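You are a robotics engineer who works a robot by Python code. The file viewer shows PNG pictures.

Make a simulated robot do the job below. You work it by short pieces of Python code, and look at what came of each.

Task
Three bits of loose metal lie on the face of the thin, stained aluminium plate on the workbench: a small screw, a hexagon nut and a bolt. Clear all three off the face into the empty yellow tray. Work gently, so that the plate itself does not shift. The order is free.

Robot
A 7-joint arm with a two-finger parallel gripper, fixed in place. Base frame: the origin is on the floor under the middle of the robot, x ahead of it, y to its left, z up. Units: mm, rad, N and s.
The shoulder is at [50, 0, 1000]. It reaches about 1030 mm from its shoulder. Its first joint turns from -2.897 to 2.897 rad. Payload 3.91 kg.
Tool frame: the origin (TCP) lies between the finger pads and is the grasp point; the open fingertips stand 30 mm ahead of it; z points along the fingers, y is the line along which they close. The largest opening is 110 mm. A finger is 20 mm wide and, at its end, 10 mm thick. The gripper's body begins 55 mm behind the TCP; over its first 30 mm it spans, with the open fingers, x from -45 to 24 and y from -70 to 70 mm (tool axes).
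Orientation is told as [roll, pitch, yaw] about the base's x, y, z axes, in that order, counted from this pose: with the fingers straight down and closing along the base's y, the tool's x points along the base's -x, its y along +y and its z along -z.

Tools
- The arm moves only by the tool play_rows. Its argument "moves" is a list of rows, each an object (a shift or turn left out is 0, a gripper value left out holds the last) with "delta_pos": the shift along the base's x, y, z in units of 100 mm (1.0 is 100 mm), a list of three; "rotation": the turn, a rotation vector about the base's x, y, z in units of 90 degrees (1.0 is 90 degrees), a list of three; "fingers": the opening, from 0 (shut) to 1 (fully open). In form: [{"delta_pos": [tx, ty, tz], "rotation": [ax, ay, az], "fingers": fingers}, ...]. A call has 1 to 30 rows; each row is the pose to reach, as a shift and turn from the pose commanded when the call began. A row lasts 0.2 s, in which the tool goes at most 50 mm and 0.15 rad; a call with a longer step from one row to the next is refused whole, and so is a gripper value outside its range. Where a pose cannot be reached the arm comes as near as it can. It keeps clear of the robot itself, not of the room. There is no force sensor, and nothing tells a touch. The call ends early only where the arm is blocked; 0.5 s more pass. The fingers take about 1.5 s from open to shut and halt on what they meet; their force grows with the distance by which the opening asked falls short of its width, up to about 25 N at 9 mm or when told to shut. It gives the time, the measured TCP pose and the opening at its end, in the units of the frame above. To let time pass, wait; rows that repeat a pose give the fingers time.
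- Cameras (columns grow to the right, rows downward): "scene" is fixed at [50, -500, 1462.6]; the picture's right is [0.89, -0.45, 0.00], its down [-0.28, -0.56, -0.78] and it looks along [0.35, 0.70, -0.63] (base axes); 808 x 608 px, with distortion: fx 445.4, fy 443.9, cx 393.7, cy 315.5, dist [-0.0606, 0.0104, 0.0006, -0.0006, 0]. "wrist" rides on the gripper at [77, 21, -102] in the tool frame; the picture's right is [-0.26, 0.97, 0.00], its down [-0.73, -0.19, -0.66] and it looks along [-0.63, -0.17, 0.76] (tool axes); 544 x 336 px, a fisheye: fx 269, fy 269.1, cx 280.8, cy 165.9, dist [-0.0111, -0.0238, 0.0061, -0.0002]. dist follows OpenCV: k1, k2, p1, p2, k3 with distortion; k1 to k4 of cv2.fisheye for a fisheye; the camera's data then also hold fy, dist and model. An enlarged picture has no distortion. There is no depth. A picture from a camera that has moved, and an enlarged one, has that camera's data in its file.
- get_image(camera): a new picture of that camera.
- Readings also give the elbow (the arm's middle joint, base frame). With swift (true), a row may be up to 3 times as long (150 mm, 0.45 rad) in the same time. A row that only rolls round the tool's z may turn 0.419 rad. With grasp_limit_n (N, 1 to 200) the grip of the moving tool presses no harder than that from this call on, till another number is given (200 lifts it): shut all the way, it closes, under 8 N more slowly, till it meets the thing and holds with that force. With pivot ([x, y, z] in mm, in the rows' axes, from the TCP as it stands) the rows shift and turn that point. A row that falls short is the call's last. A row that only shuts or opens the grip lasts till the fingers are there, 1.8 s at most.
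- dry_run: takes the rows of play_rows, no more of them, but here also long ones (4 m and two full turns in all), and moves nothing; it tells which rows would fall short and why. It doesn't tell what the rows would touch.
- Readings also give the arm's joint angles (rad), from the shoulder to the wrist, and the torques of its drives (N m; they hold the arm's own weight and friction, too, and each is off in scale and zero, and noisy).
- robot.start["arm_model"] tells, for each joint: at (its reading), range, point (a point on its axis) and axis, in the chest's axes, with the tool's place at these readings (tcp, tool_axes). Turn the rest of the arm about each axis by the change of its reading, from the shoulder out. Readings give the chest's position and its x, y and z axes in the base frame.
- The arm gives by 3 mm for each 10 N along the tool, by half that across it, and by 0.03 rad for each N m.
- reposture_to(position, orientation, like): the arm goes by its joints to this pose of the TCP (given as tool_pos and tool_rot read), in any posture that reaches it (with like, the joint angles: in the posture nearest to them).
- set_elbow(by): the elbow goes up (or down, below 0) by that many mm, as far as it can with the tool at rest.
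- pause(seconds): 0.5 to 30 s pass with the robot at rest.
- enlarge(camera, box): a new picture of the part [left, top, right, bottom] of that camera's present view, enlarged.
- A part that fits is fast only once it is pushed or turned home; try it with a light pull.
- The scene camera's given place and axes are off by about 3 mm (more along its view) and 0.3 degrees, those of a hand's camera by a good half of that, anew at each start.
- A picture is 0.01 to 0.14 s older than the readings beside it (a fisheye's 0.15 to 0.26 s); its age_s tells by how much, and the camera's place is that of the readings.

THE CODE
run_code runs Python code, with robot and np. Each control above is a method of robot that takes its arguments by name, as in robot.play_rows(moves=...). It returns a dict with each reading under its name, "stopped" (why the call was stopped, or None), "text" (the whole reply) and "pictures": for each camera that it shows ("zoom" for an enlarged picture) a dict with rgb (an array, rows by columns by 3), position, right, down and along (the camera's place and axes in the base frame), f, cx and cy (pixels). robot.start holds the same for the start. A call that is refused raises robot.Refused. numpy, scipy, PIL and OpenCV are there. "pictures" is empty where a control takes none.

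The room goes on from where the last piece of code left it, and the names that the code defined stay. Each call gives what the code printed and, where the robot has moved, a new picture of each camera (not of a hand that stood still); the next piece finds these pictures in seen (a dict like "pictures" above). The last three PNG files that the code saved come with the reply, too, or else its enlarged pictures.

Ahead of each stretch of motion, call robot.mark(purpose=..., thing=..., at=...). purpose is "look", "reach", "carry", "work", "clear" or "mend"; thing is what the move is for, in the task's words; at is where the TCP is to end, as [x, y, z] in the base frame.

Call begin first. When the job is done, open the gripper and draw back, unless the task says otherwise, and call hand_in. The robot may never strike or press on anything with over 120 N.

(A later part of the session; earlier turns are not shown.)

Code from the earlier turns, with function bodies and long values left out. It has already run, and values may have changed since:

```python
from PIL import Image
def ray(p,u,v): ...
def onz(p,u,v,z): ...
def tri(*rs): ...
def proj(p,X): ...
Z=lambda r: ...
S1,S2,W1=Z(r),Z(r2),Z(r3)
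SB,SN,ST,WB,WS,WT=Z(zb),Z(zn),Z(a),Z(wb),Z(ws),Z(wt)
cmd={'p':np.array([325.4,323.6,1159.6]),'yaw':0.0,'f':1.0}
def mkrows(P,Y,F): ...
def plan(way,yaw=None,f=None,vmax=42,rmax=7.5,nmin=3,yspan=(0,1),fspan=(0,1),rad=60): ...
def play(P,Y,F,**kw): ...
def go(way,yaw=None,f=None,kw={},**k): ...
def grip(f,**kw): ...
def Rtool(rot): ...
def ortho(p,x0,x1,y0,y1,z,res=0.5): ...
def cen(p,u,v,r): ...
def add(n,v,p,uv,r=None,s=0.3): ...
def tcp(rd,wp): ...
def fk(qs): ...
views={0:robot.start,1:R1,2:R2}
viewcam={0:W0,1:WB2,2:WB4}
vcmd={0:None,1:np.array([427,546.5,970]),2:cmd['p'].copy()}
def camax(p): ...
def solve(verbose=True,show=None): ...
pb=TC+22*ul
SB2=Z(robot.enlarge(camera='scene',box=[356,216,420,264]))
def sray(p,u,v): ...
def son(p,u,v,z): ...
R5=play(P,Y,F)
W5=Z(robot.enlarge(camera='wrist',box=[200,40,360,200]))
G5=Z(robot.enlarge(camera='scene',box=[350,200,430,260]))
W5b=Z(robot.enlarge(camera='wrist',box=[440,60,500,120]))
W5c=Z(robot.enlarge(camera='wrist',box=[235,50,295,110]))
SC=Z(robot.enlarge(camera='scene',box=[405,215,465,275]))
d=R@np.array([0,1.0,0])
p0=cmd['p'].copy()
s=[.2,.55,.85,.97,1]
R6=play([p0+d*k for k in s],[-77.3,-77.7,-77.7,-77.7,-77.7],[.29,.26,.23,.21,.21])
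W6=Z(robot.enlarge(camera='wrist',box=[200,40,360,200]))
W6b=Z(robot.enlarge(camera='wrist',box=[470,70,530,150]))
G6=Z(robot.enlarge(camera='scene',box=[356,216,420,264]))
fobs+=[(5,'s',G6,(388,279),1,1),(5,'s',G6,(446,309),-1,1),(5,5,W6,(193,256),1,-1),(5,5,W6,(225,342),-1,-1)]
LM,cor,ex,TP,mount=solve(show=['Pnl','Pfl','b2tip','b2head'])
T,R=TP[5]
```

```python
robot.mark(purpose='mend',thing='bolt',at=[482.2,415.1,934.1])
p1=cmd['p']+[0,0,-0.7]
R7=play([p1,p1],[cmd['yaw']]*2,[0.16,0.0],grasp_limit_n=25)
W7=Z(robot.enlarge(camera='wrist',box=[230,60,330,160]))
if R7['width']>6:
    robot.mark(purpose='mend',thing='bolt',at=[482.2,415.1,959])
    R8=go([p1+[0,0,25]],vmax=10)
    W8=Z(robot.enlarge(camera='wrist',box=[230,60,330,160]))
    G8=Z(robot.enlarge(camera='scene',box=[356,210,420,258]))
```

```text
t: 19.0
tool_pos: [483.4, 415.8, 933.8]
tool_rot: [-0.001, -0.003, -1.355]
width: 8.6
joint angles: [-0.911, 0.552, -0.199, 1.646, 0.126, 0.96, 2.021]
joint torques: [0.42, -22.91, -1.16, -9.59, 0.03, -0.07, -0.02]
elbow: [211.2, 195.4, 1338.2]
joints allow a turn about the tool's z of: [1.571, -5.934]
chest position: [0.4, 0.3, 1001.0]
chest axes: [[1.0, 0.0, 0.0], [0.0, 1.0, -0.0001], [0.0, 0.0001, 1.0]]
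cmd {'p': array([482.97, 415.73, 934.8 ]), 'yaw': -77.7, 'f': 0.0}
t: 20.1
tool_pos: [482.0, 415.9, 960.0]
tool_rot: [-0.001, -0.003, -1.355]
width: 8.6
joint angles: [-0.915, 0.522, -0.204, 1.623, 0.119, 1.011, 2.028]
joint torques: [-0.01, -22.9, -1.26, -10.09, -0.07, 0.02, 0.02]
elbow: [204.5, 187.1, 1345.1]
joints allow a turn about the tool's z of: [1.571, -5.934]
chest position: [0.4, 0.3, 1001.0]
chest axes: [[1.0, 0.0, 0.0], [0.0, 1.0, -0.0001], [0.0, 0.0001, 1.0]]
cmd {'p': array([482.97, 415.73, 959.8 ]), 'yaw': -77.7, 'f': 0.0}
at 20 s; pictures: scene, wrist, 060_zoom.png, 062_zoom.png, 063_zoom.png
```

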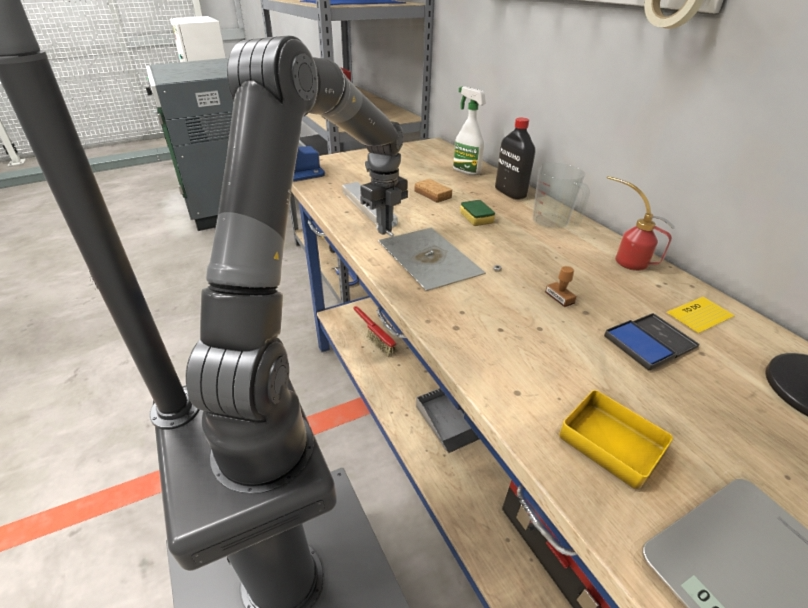

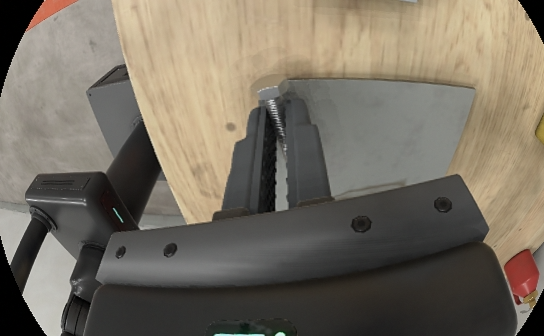

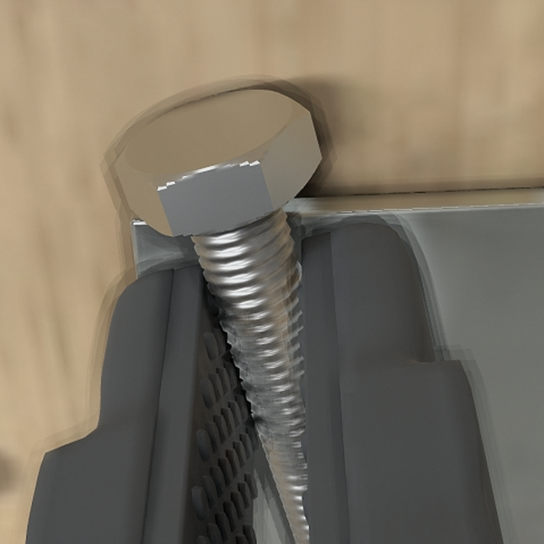

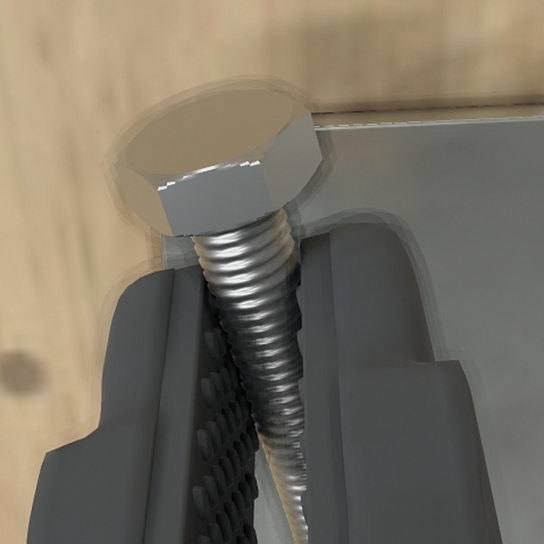

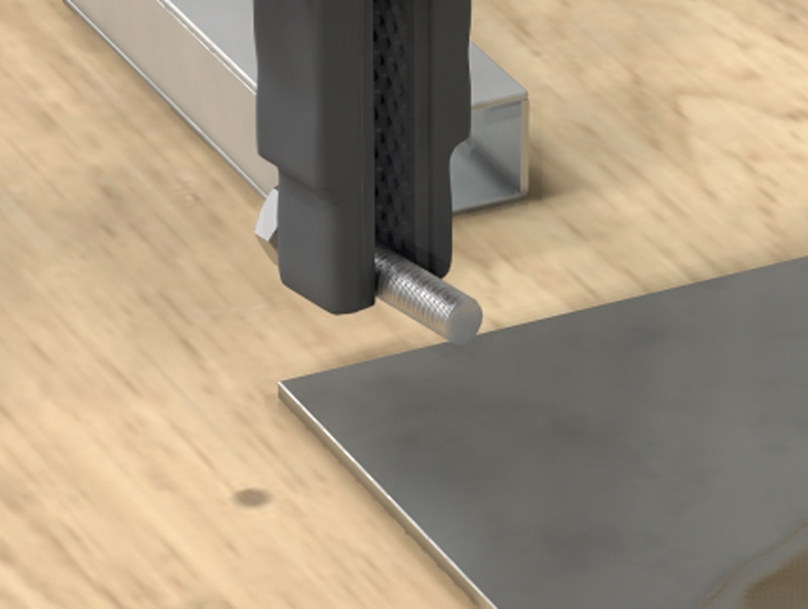

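```python
pb[2]=938.5
robot.mark(purpose='carry',thing='bolt',at=pb.tolist())
p0=cmd['p'].copy()
P,Y,F=plan([[495,100,968],[515,-170,1000],[pb[0],pb[1],1000],pb+[0,0,3]],yaw=-34,vmax=38,rad=45,yspan=(.15,.85))
P=np.vstack([P,pb]);Y=np.r_[Y,Y[-1:]];F=np.r_[F,F[-1:]]
print(len(P),P[-9:])
R9=play(P,Y,F)
W9=Z(robot.enlarge(camera='wrist',box=[170,20,400,220]))
G9=Z(robot.enlarge(camera='scene',box=[540,370,700,500]))
```

```text
25 [[ 513.78 -152.52  997.43]
 [ 516.79 -189.01  999.56]
 [ 520.06 -225.55 1000.  ]
 [ 523.38 -262.08 1000.  ]
 [ 526.55 -296.88  993.7 ]
 [ 528.   -312.79  969.  ]
 [ 528.07 -313.58  948.66]
 [ 528.07 -313.58  941.5 ]
 [ 528.07 -313.58  938.5 ]]
t: 25.4
tool_pos: [528.8, -312.6, 938.4]
tool_rot: [0.002, -0.003, -0.596]
width: 8.6
joint angles: [0.251, 0.515, -0.431, 1.742, 0.26, 0.939, -0.192]
joint torques: [0.79, -20.94, -2.26, -9.17, 0.01, 0.05, -0.02]
elbow: [276.3, -76.1, 1348.3]
joints allow a turn about the tool's z of: [3.84, -3.84]
chest position: [0.4, 0.2, 1001.0]
chest axes: [[1.0, 0.0, -0.0001], [0.0, 1.0, 0.0], [0.0001, 0.0, 1.0]]
cmd {'p': array([ 528.07, -313.58,  938.5 ]), 'yaw': -34.0, 'f': 0.0}
at 25 s; pictures: scene, wrist, 066_zoom.png, 067_zoom.png
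```

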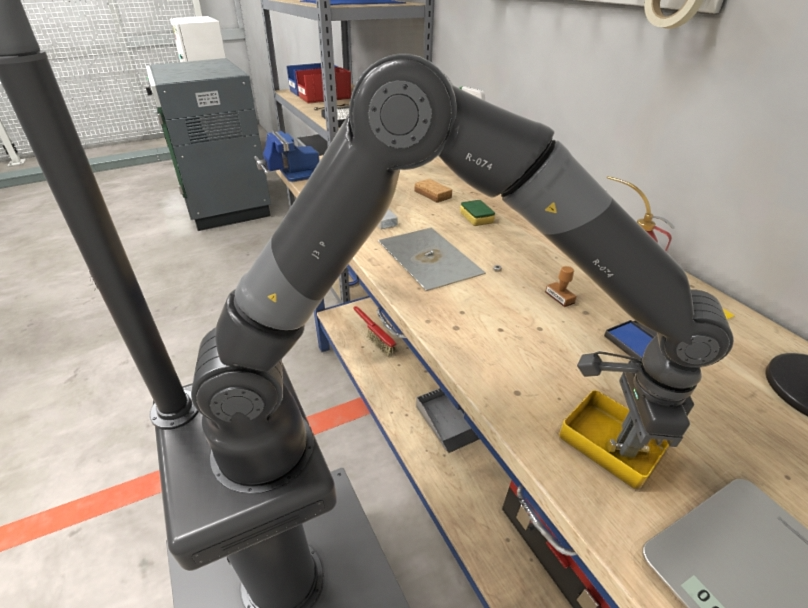

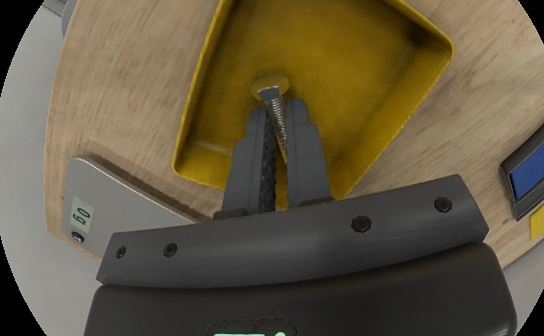

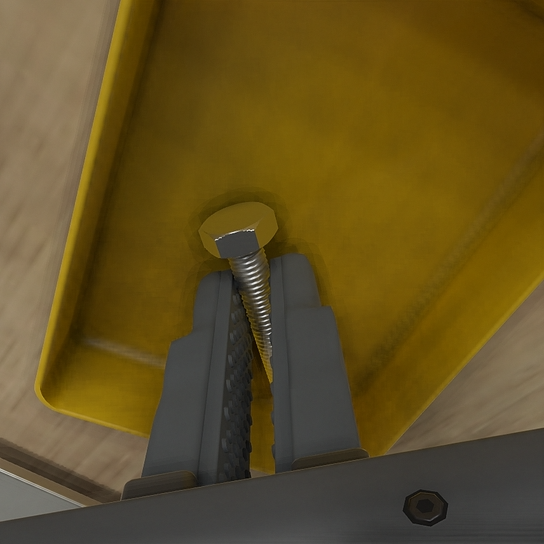

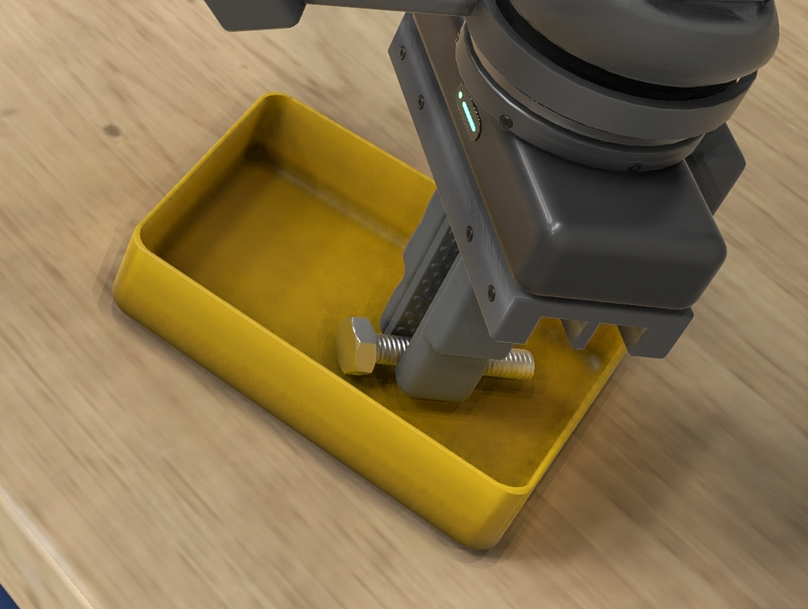

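```python
def wray(v,p,u,vv): return cor(v,None,camax(p).T@ray(p,u,vv)[1])
tip=tri(sray(SC,303,410),wray(0,WS,267,251));fl=tri(sray(SC,364,382),wray(0,WS,289,317))
print(tip,fl)
dv=fl[0]-tip[0];ys=np.degrees(np.arctan2(dv[1],dv[0]));print(ys)
robot.mark(purpose='clear',thing='bolt',at=[528,-313.6,1000])
grip(0.24)
hv=fl[0]-dv/np.linalg.norm(dv)*2;hv[2]=958
p0=cmd['p'].copy()
P,Y,F=plan([[p0[0],p0[1],1010],[hv[0],hv[1],1000],hv+[0,0,3]],yaw=ys,f=0.26,vmax=47,rad=50,yspan=(.12,.9),fspan=(.15,.6))
P=np.vstack([P,hv]);Y=np.r_[Y,Y[-1:]];F=np.r_[F,F[-1:]]
robot.mark(purpose='reach',thing='small screw',at=hv.tolist())
R10=play(P,Y,F)
W10=Z(robot.enlarge(camera='wrist',box=[230,50,330,150]))
G10=Z(robot.enlarge(camera='scene',box=[400,225,460,270]))
G10t=Z(robot.enlarge(camera='scene',box=[540,370,700,500]))
```

```text
(array([537.29, 304.65, 906.15]), [0.45, 0.45]) (array([555.04, 305.78, 908.95]), [0.69, 0.69])
3.6286611791406957
t: 26.3
tool_pos: [528.9, -312.8, 937.1]
tool_rot: [0.002, -0.003, -0.597]
width: 26.7
joint angles: [0.251, 0.515, -0.431, 1.742, 0.26, 0.939, -0.192]
joint torques: [0.47, -21.33, -2.48, -9.28, 0.02, -0.07, -0.04]
elbow: [275.2, -73.2, 1348.0]
joints allow a turn about the tool's z of: [3.84, -3.84]
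chest position: [0.5, 0.2, 1001.0]
chest axes: [[1.0, 0.0, -0.0001], [0.0, 1.0, 0.0], [0.0001, 0.0, 1.0]]
cmd {'p': array([ 528.07, -313.58,  938.5 ]), 'yaw': -34.0, 'f': 0.24}
t: 30.5
tool_pos: [554.3, 303.3, 955.6]
tool_rot: [0.001, 0.002, 0.059]
width: 28.8
joint angles: [-0.599, 0.496, -0.073, 1.662, 0.044, 0.986, 0.45]
joint torques: [0.54, -23.04, -0.29, -9.49, 0.03, -0.08, -0.06]
elbow: [248.3, 131.6, 1352.0]
joints allow a turn about the tool's z of: [3.316, -4.189]
chest position: [0.5, 0.3, 1001.0]
chest axes: [[1.0, 0.0, -0.0001], [0.0, 1.0, -0.0001], [0.0001, 0.0001, 1.0]]
cmd {'p': array([553.07, 305.65, 958.  ]), 'yaw': 3.6286611791406926, 'f': 0.26}
at 31 s; pictures: scene, wrist, 071_zoom.png, 072_zoom.png, 073_zoom.png
```

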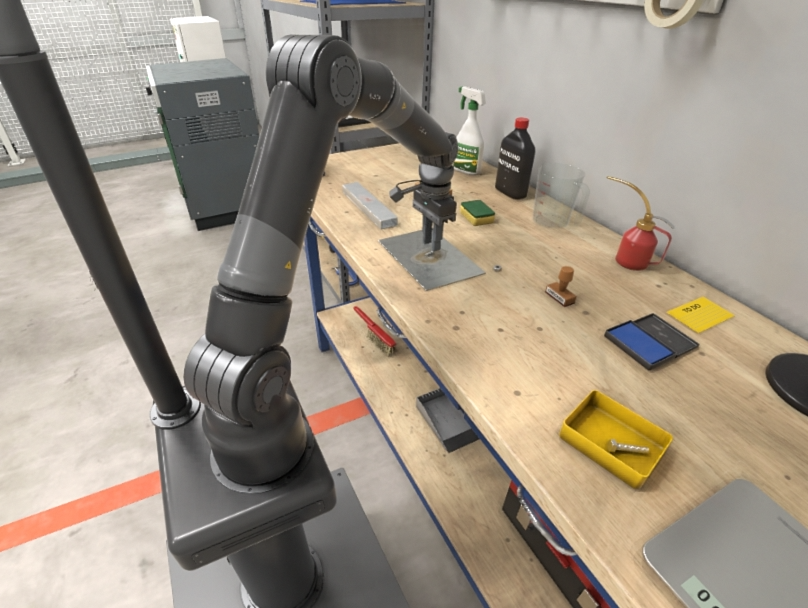

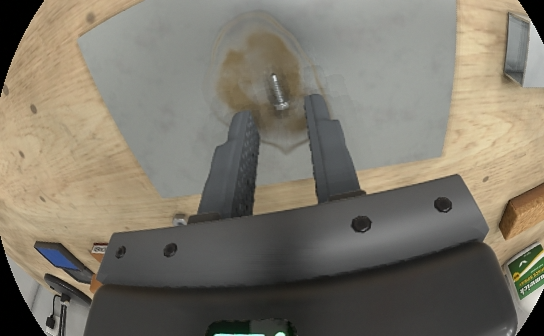

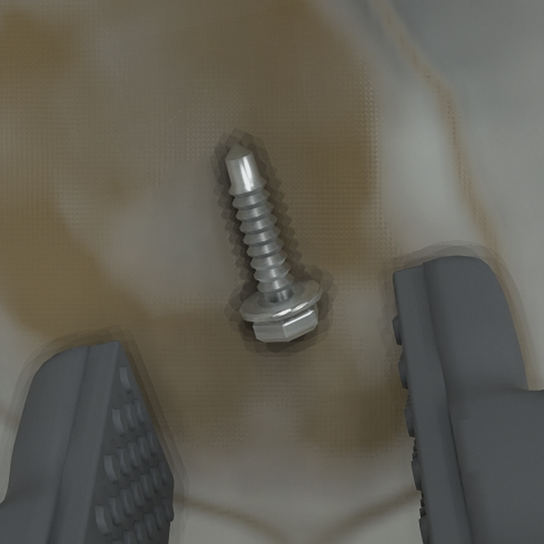

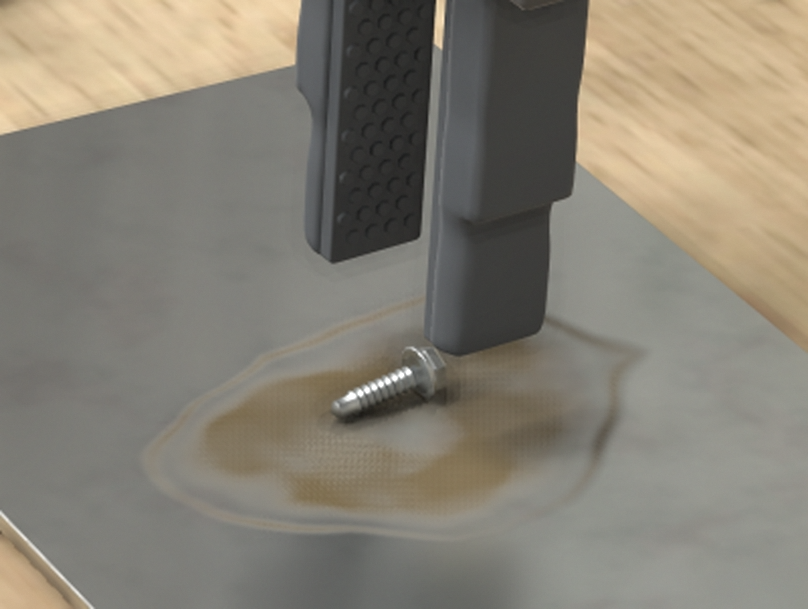

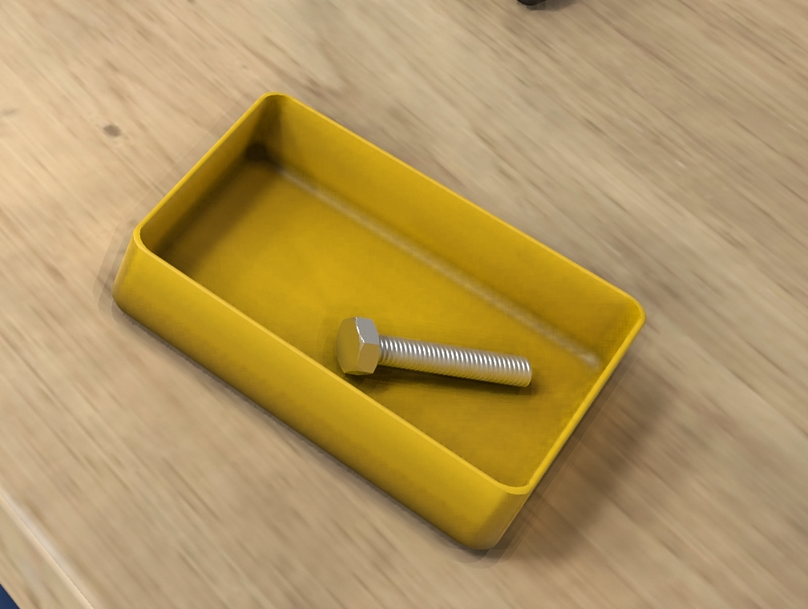

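```python
W10a=Z(robot.enlarge(camera='wrist',box=[140,170,200,230]))
W10b=Z(robot.enlarge(camera='wrist',box=[412,125,472,185]))
W10c=Z(robot.enlarge(camera='wrist',box=[55,15,115,75]))
```

```text
at 31 s; pictures: 075_zoom.png, 076_zoom.png, 077_zoom.png
```

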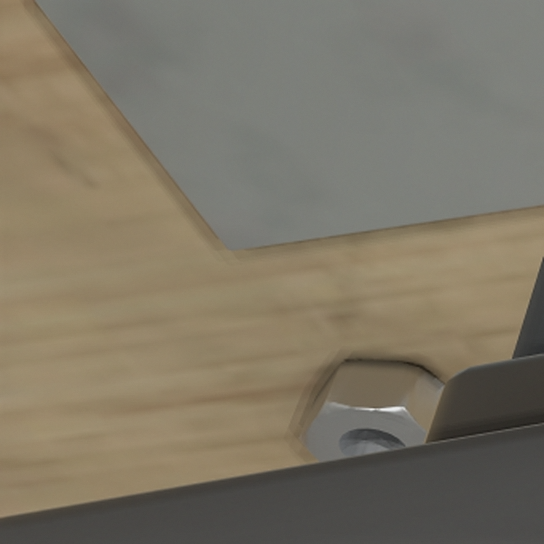

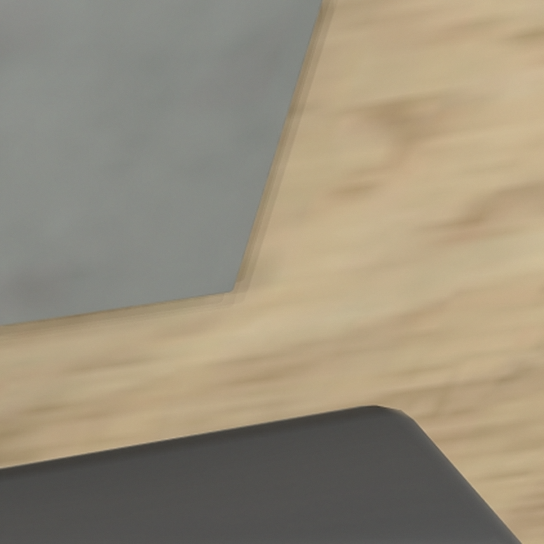

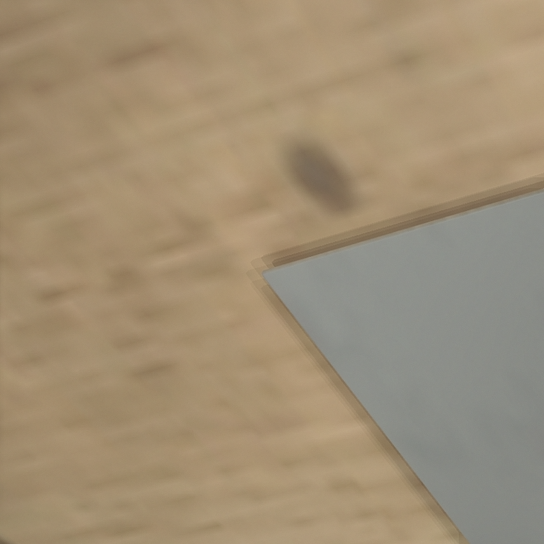

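```python
views[6]=R10;viewcam[6]=W10;vcmd[6]=cmd['p'].copy()
add('Pfr',6,W10a,(229,251),s=.3);add('Pfl',6,W10b,(234,291),s=.3);add('Pnr',6,W10c,(262,273),s=.3);add('K3',6,W10c,(320,176),s=.5)
add('Pfr','s',SN,(261,352),s=.25);add('Pnr','s',S2,(331,569),s=.25)
add('nuttop','s',SN,(410,279),s=.4);add('nuttop',6,W10a,(372,446),s=.5)
add('stip','s',G10,(334,411),s=.4);add('stip',6,W10,(237,145),s=.3)
add('sfl','s',G10,(420,371),s=.4);add('sfl',6,W10,(280,301),s=.3)
fobs+=[(6,'s',G10,(332,263),1,1),(6,'s',G10,(420,239),-1,1),(6,6,W10,(120,340),1,-1),(6,6,W10,(174,475),-1,-1),(6,6,W10,(393,272),1,1)]
LM,cor,ex,TP,mount=solve(show=['Pnl','Pfl','Pnr','Pfr','stip','sfl','nuttop'])
T,R=TP[6];print([R.T@(LM[k]-T) for k in('stip','sfl')])
print('flange dia',np.linalg.norm(wray(6,W10,239,312)[1]-wray(6,W10,321,289)[1])*np.linalg.norm(LM['sfl']-wray(6,W10,0,0)[0]))
```

```text
cost 41.597504018730405 121
scene [-0.89  0.45  3.25  1.89 -3.49  0.9 ] wrist [-2.48 -0.8   2.48  0.33 -2.72  0.83] ex [900.44   3.05  -0.35   1.02  -0.03] sd [0.56 0.27 0.11 0.15 0.3 ]
0 [ 325.28  324.09 1159.27] prior [ 325.08  323.76 1159.43] cmd None rpy [ 0.    0.   -0.03]
1 [429.23 547.51 966.88] prior [429.16 547.47 966.85] cmd [427.  546.5 970. ] rpy [ -0.1   -0.3  -34.68]
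2 [421.16 536.84 935.45] prior [421.59 536.97 935.7 ] cmd [422.62 536.64 936.59] rpy [ -0.12  -0.29 -34.09]
3 [ 528.02 -311.37  939.51] prior [ 528.02 -311.37  939.51] cmd [ 528.07 -313.58  939.  ] rpy [ -0.22  -0.04 -34.03]
4 [480.71 415.54 960.92] prior [480.34 415.48 960.79] cmd [482.  415.5 962. ] rpy [ -0.03  -0.15 -76.82]
5 [482.   415.04 934.74] prior [482.82 415.49 935.15] cmd [482.97 415.73 935.5 ] rpy [ -0.07  -0.17 -77.59]
6 [554.33 304.87 957.28] prior [553.67 304.76 956.87] cmd [553.07 305.65 958.  ] rpy [0.02 0.04 3.44]
Pfl [626.99 427.86 903.48]
Pfr [626.67 178.62 903.48]
Pnl [467.82 427.73 903.51]
Pnr [467.87 178.86 903.48]
nuttop [661.66 181.25 907.8 ]
sfl [554.04 305.27 909.16]
stip [535.39 304.05 906.35]
[('bhead', 's', array([ 2.71, -0.85])), ('finger1', 's', array([-2.23,  0.81])), ('finger5', 's', array([-0.33,  2.17])), ('finger6', 's', array([ 1.95, -1.2 ]))]
[array([18.92,  0.29, 50.95]), array([ 0.23,  0.4 , 48.13])]
flange dia 10.32133761439574
at 31 s; pictures: none, as the robot has not moved
```

```python
d=R@np.array([1.5,0.4,0]);d[2]=934.3-T[2]
robot.mark(purpose='reach',thing='small screw',at=(T+d).tolist())
p0=cmd['p'].copy()
R11=play([p0+d*k for k in s],[3.8]*5,[.25,.23,.21,.2,.2])
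W11=Z(robot.enlarge(camera='wrist',box=[230,70,330,170]))
G11=Z(robot.enlarge(camera='scene',box=[400,225,460,270]))
```

```text
t: 32.0
tool_pos: [551.5, 305.2, 935.1]
tool_rot: [0.0, 0.001, 0.069]
width: 22.7
joint angles: [-0.599, 0.518, -0.07, 1.688, 0.044, 0.937, 0.445]
joint torques: [0.15, -22.3, -0.22, -9.79, 0.04, 0.04, 0.03]
elbow: [253.3, 134.2, 1345.1]
joints allow a turn about the tool's z of: [3.316, -4.189]
chest position: [0.5, 0.3, 1001.0]
chest axes: [[1.0, 0.0, -0.0001], [0.0, 1.0, -0.0001], [0.0001, 0.0001, 1.0]]
cmd {'p': array([551.55, 305.96, 935.02]), 'yaw': 3.8, 'f': 0.2}
at 32 s; pictures: scene, wrist, 079_zoom.png, 080_zoom.png
```

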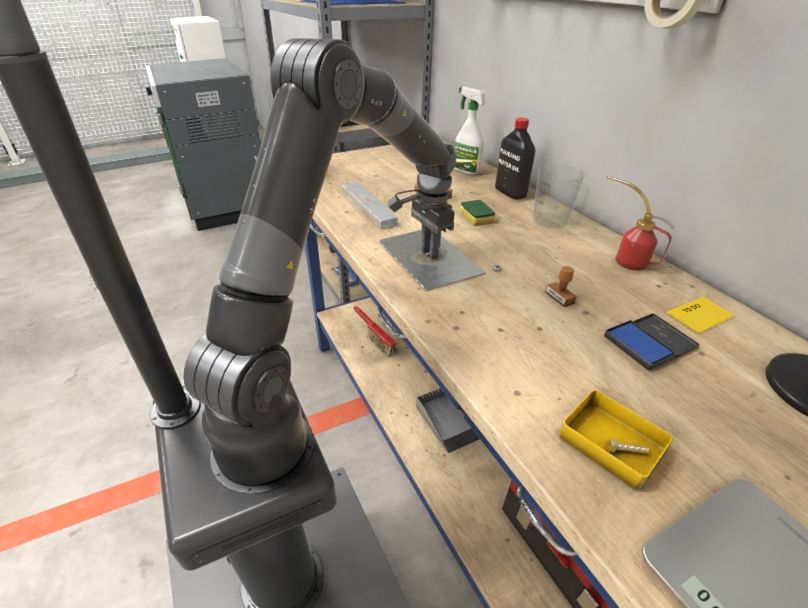

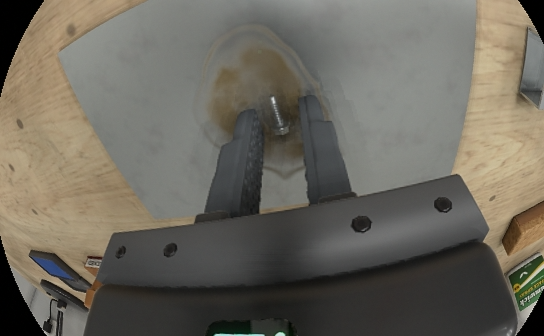

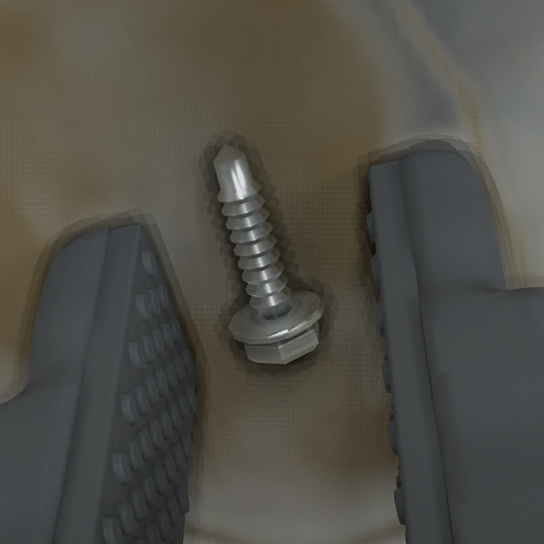

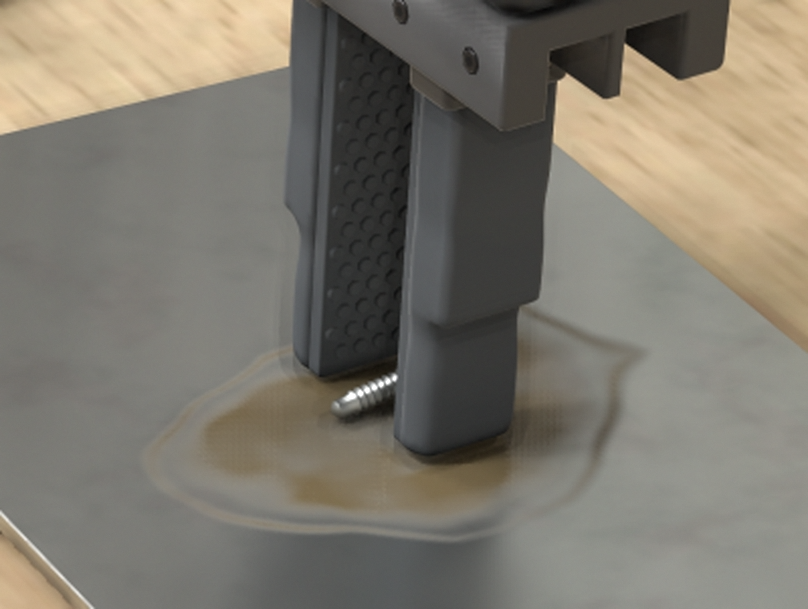

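```python
views[7]=R11;viewcam[7]=W11;vcmd[7]=cmd['p'].copy()
add('stip',7,W11,(225,144),s=.3);add('sfl',7,W11,(276,316),s=.3)
add('Pnr',7,seen['wrist'],(58.5,52),s=.8)
fobs+=[(7,'s',G11,(320,378),1,1),(7,7,W11,(141,223),1,-1),(7,7,W11,(197,368),-1,-1),(7,7,W11,(369,166),1,1)]
LM,cor,ex,TP,mount=solve(show=['stip','sfl','nuttop'])
T,R=TP[7];print([R.T@(LM[k]-T) for k in('stip','sfl')])
```

```text
cost 43.242642292386634 135
scene [-0.98  0.59  3.23  1.88 -3.49  0.73] wrist [-2.53 -0.82  2.5   0.32 -2.66  0.79] ex [900.48   3.04  -0.35   0.99  -0.03] sd [0.53 0.27 0.1  0.13 0.3 ]
0 [ 325.28  324.07 1159.29] prior [ 325.08  323.76 1159.43] cmd None rpy [ 0.    0.   -0.04]
1 [429.26 547.49 966.9 ] prior [429.16 547.47 966.85] cmd [427.  546.5 970. ] rpy [ -0.1   -0.3  -34.68]
2 [421.19 536.82 935.48] prior [421.59 536.97 935.7 ] cmd [422.62 536.64 936.59] rpy [ -0.12  -0.29 -34.09]
3 [ 528.02 -311.37  939.51] prior [ 528.02 -311.37  939.51] cmd [ 528.07 -313.58  939.  ] rpy [ -0.22  -0.04 -34.03]
4 [480.74 415.52 960.95] prior [480.34 415.48 960.79] cmd [482.  415.5 962. ] rpy [ -0.03  -0.15 -76.82]
5 [482.03 415.01 934.76] prior [482.82 415.49 935.15] cmd [482.97 415.73 935.5 ] rpy [ -0.07  -0.17 -77.59]
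6 [554.23 304.78 957.32] prior [553.67 304.76 956.87] cmd [553.07 305.65 958.  ] rpy [0.03 0.03 3.44]
7 [551.43 305.92 935.04] prior [551.45 305.74 935.21] cmd [551.55 305.96 935.02] rpy [-0.02  0.09  3.91]
nuttop [661.58 181.18 907.85]
sfl [553.99 305.19 909.23]
stip [535.21 303.86 906.46]
[('bhead', 's', array([ 2.72, -0.84])), ('finger1', 's', array([-2.28,  0.83])), ('finger5', 's', array([-0.37,  2.18])), ('finger6', 's', array([ 1.85, -1.11]))]
[array([16.28, -0.94, 28.61]), array([-2.54, -0.9 , 25.81])]
at 32 s; pictures: none, as the robot has not moved
```

```python
d=R@np.array([0,-0.8,0]);d[2]=-0.7
robot.mark(purpose='reach',thing='small screw',at=(T+d).tolist())
p1=cmd['p']+d
R12=play([p1,p1],[cmd['yaw']]*2,[0.15,0.0],grasp_limit_n=20)
W12=Z(robot.enlarge(camera='wrist',box=[230,70,330,170]))
G12=Z(robot.enlarge(camera='scene',box=[400,225,460,270]))
```

```text
t: 32.9
tool_pos: [553.7, 304.6, 934.1]
tool_rot: [0.0, 0.001, 0.069]
width: 9.0
joint angles: [-0.597, 0.52, -0.07, 1.688, 0.044, 0.937, 0.443]
joint torques: [0.22, -22.48, -0.34, -9.3, 0.01, 0.02, 0.02]
elbow: [253.3, 134.2, 1345.1]
joints allow a turn about the tool's z of: [3.316, -4.189]
chest position: [0.4, 0.3, 1001.0]
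chest axes: [[1.0, 0.0, -0.0001], [0.0, 1.0, -0.0001], [0.0001, 0.0001, 1.0]]
cmd {'p': array([551.6 , 305.16, 934.32]), 'yaw': 3.8, 'f': 0.0}
at 33 s; pictures: scene, wrist, 083_zoom.png, 084_zoom.png
```

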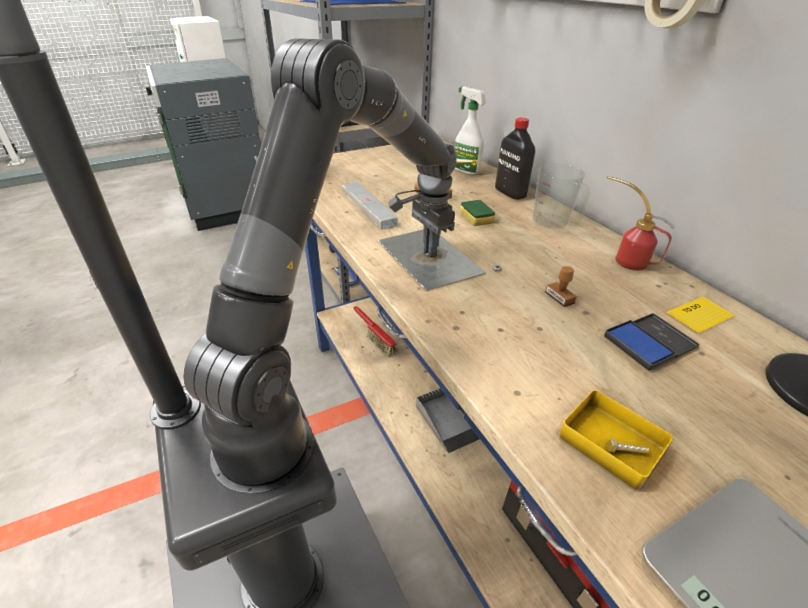

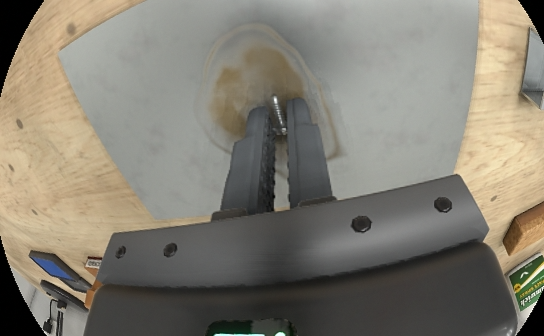

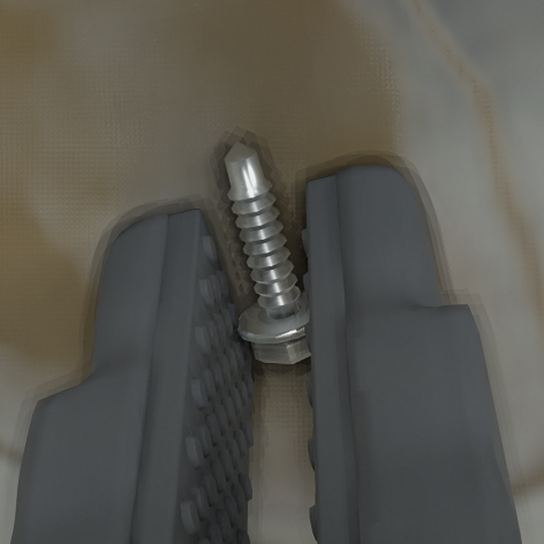

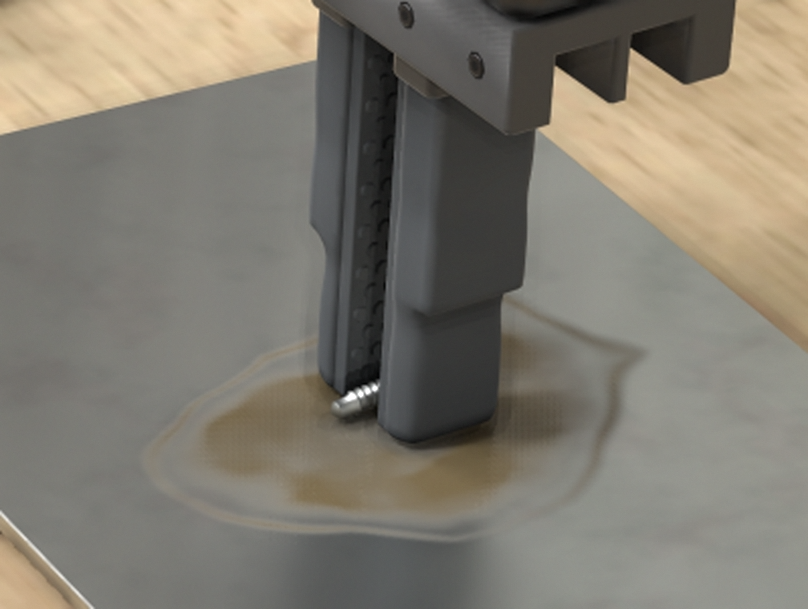

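```python
def corpic(p,v):
    p=dict(p)
    if v=='s':
        o,r_=cor('s',np.array(p['position']),np.array(p['right']));_,d_=cor('s',o,np.array(p['down']));_,a_=cor('s',o,np.array(p['along']))
    else:
        o,r_=cor(v,None,np.array([1.,0,0]));d_=cor(v,None,np.array([0,1.,0]))[1];a_=cor(v,None,np.array([0,0,1.]))[1]
    p.update(position=o,right=r_,down=d_,along=a_);return p
o1=ortho(corpic(SN,'s'),645,678,165,198,907.6,0.08)
o2=ortho(corpic(W10a,6),645,678,165,198,907.6,0.08)
Image.fromarray(np.hstack([o1,o2])).save('nut.png')
o3=ortho(corpic(G10t,'s'),440,600,-380,-205,934.5,0.35);o4=ortho(corpic(G10t,'s'),440,600,-380,-205,908,0.35)
Image.fromarray(np.hstack([o3,o4])).save('tray.png')
print([LM[k] for k in('TA','TB','TC','TD')])
```

```text
[array([ 457.53, -245.66,  936.61]), array([ 550.05, -218.6 ,  934.56]), array([ 587.15, -338.95,  932.6 ]), array([ 494.19, -365.2 ,  934.65])]
at 33 s; pictures: nut.png, tray.png
```

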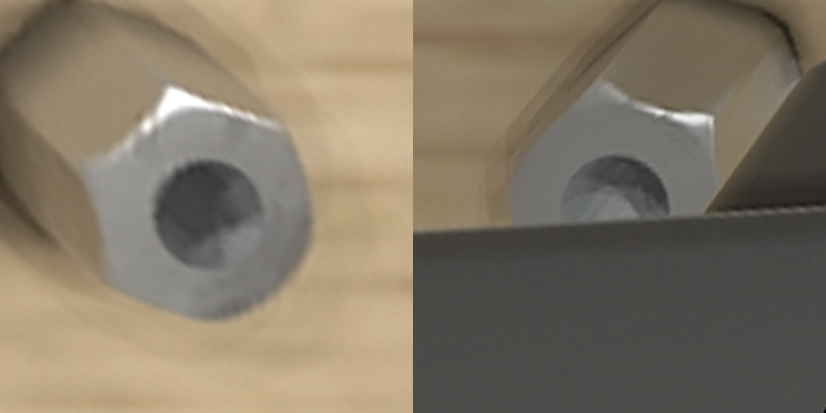

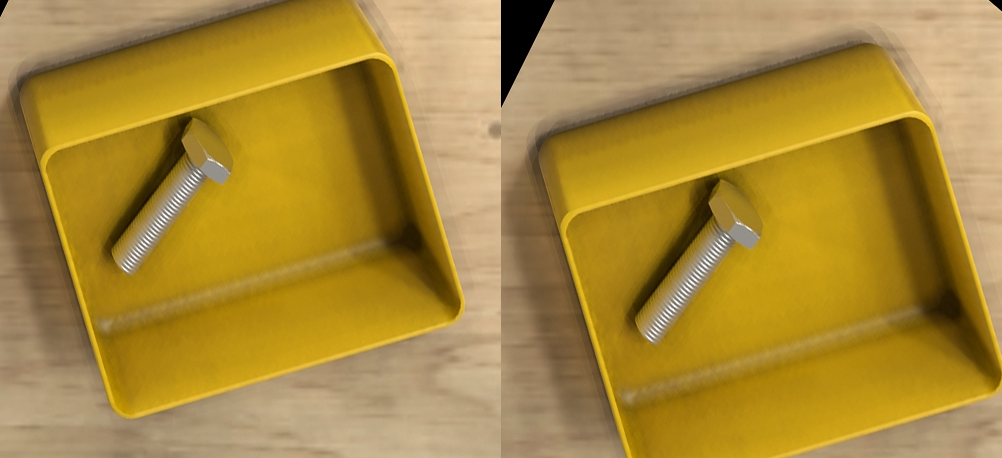

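```python
ps=np.array([498.1,-265.5,935.5])
robot.mark(purpose='carry',thing='small screw',at=ps.tolist())
p0=cmd['p'].copy()
P,Y,F=plan([[p0[0],p0[1],972],[510,-140,1000],[ps[0],ps[1],1000],ps+[0,0,3]],yaw=12,vmax=38,rad=40,yspan=(.15,.85))
P=np.vstack([P,ps]);Y=np.r_[Y,Y[-1:]];F=np.r_[F,F[-1:]]
print(len(P),P[:4],P[-8:])
R13=play(P,Y,F)
W13=Z(robot.enlarge(camera='wrist',box=[170,20,400,220]))
G13=Z(robot.enlarge(camera='scene',box=[540,370,700,500]))
```

```text
21 [[551.6  305.16 941.68]
 [551.12 300.   961.51]
 [548.51 272.05 973.86]
 [545.07 235.26 976.4 ]] [[ 509.98 -140.11  999.38]
 [ 506.42 -177.71 1000.  ]
 [ 502.86 -215.31 1000.  ]
 [ 499.47 -251.03  993.61]
 [ 498.13 -265.14  966.84]
 [ 498.1  -265.5   945.87]
 [ 498.1  -265.5   938.5 ]
 [ 498.1  -265.5   935.5 ]]
t: 37.5
tool_pos: [498.7, -264.5, 935.4]
tool_rot: [0.002, -0.001, 0.207]
width: 9.0
joint angles: [0.25, 0.405, -0.349, 1.906, 0.18, 0.864, -0.894]
joint torques: [0.68, -18.97, -1.58, -8.74, 0.05, -0.08, -0.04]
elbow: [239.4, -64.4, 1370.6]
joints allow a turn about the tool's z of: [4.712, -3.142]
chest position: [0.4, 0.2, 1001.0]
chest axes: [[1.0, 0.0001, -0.0001], [-0.0001, 1.0, 0.0], [0.0001, 0.0, 1.0]]
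cmd {'p': array([ 498.1, -265.5,  935.5]), 'yaw': 12.0, 'f': 0.0}
at 37 s; pictures: scene, wrist, 087_zoom.png, 088_zoom.png
```

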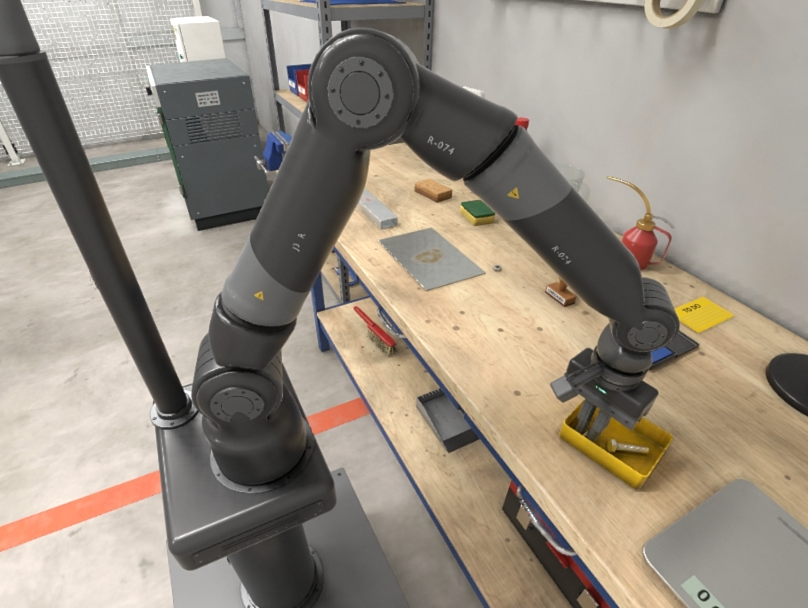

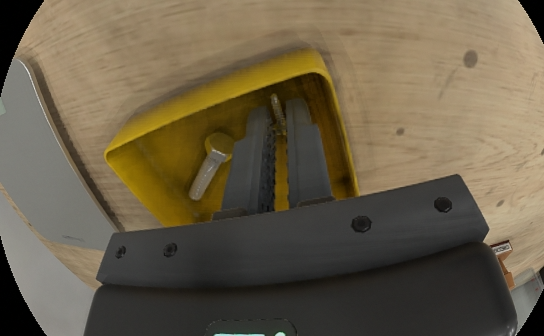

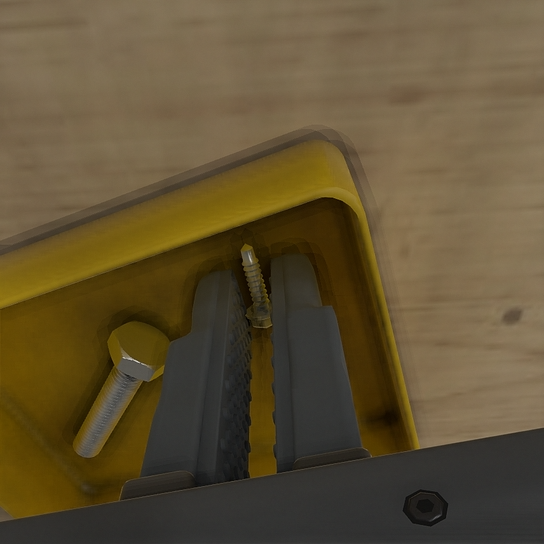

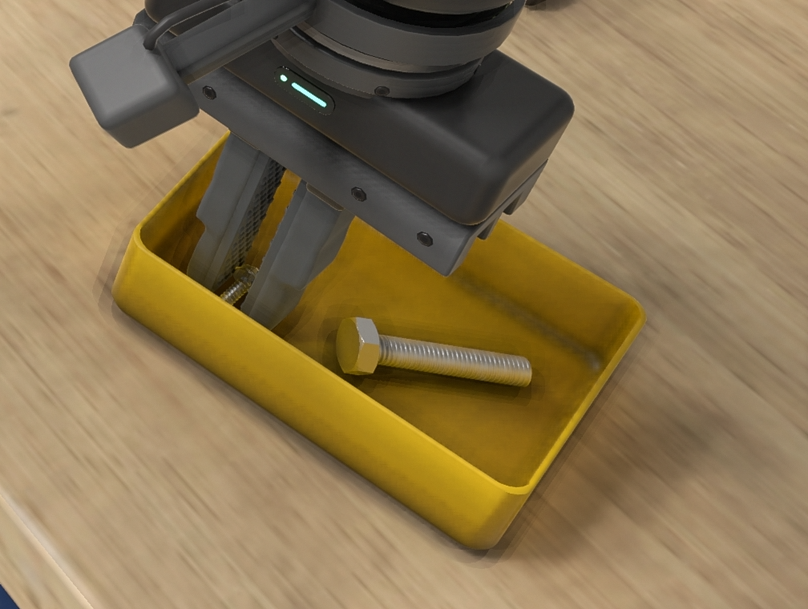

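```python
robot.mark(purpose='clear',thing='small screw',at=[498.1,-265.5,1000])
grip(0.15)
hv=np.array([661.7,181.4,953])
p0=cmd['p'].copy()
P,Y,F=plan([[p0[0],p0[1],1015],[hv[0],hv[1],1000],hv+[0,0,3]],yaw=12,f=0.31,vmax=45,rad=45,fspan=(.2,.7))
P=np.vstack([P,hv]);Y=np.r_[Y,Y[-1:]];F=np.r_[F,F[-1:]]
print(P[:5])
robot.mark(purpose='reach',thing='hexagon nut',at=hv.tolist())
R14=play(P,Y,F)
W14=Z(robot.enlarge(camera='wrist',box=[225,50,335,160]))
G14=Z(robot.enlarge(camera='scene',box=[465,235,529,283]))
G14t=Z(robot.enlarge(camera='scene',box=[540,370,700,500]))
```

```text
t: 38.2
tool_pos: [498.8, -264.5, 935.7]
tool_rot: [0.001, -0.002, 0.209]
width: 16.1
joint angles: [0.25, 0.403, -0.347, 1.906, 0.178, 0.864, -0.899]
joint torques: [0.25, -19.37, -1.67, -9.08, -0.01, 0.05, -0.01]
elbow: [239.4, -64.4, 1370.6]
joints allow a turn about the tool's z of: [4.712, -3.142]
chest position: [0.4, 0.2, 1001.0]
chest axes: [[1.0, 0.0001, -0.0001], [-0.0001, 1.0, 0.0], [0.0001, 0.0, 1.0]]
cmd {'p': array([ 498.1, -265.5,  935.5]), 'yaw': 12.0, 'f': 0.15}
[[ 498.1  -265.5   943.95]
 [ 498.1  -265.5   968.02]
 [ 501.47 -256.28 1001.79]
 [ 514.99 -219.37 1013.45]
 [ 529.87 -178.71 1012.09]]
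t: 42.2
tool_pos: [660.6, 181.2, 954.5]
tool_rot: [-0.001, -0.002, 0.206]
width: 34.4
joint angles: [-0.391, 0.606, -0.15, 1.492, 0.099, 1.051, 0.012]
joint torques: [0.5, -24.85, -1.0, -9.89, 0.0, -0.03, -0.03]
elbow: [303.4, 97.7, 1323.1]
joints allow a turn about the tool's z of: [3.491, -3.665]
chest position: [0.5, 0.3, 1001.0]
chest axes: [[1.0, 0.0, -0.0001], [0.0, 1.0, -0.0001], [0.0001, 0.0001, 1.0]]
cmd {'p': array([661.7, 181.4, 953. ]), 'yaw': 12.0, 'f': 0.31}
at 42 s; pictures: scene, wrist, 092_zoom.png, 093_zoom.png, 094_zoom.png
```

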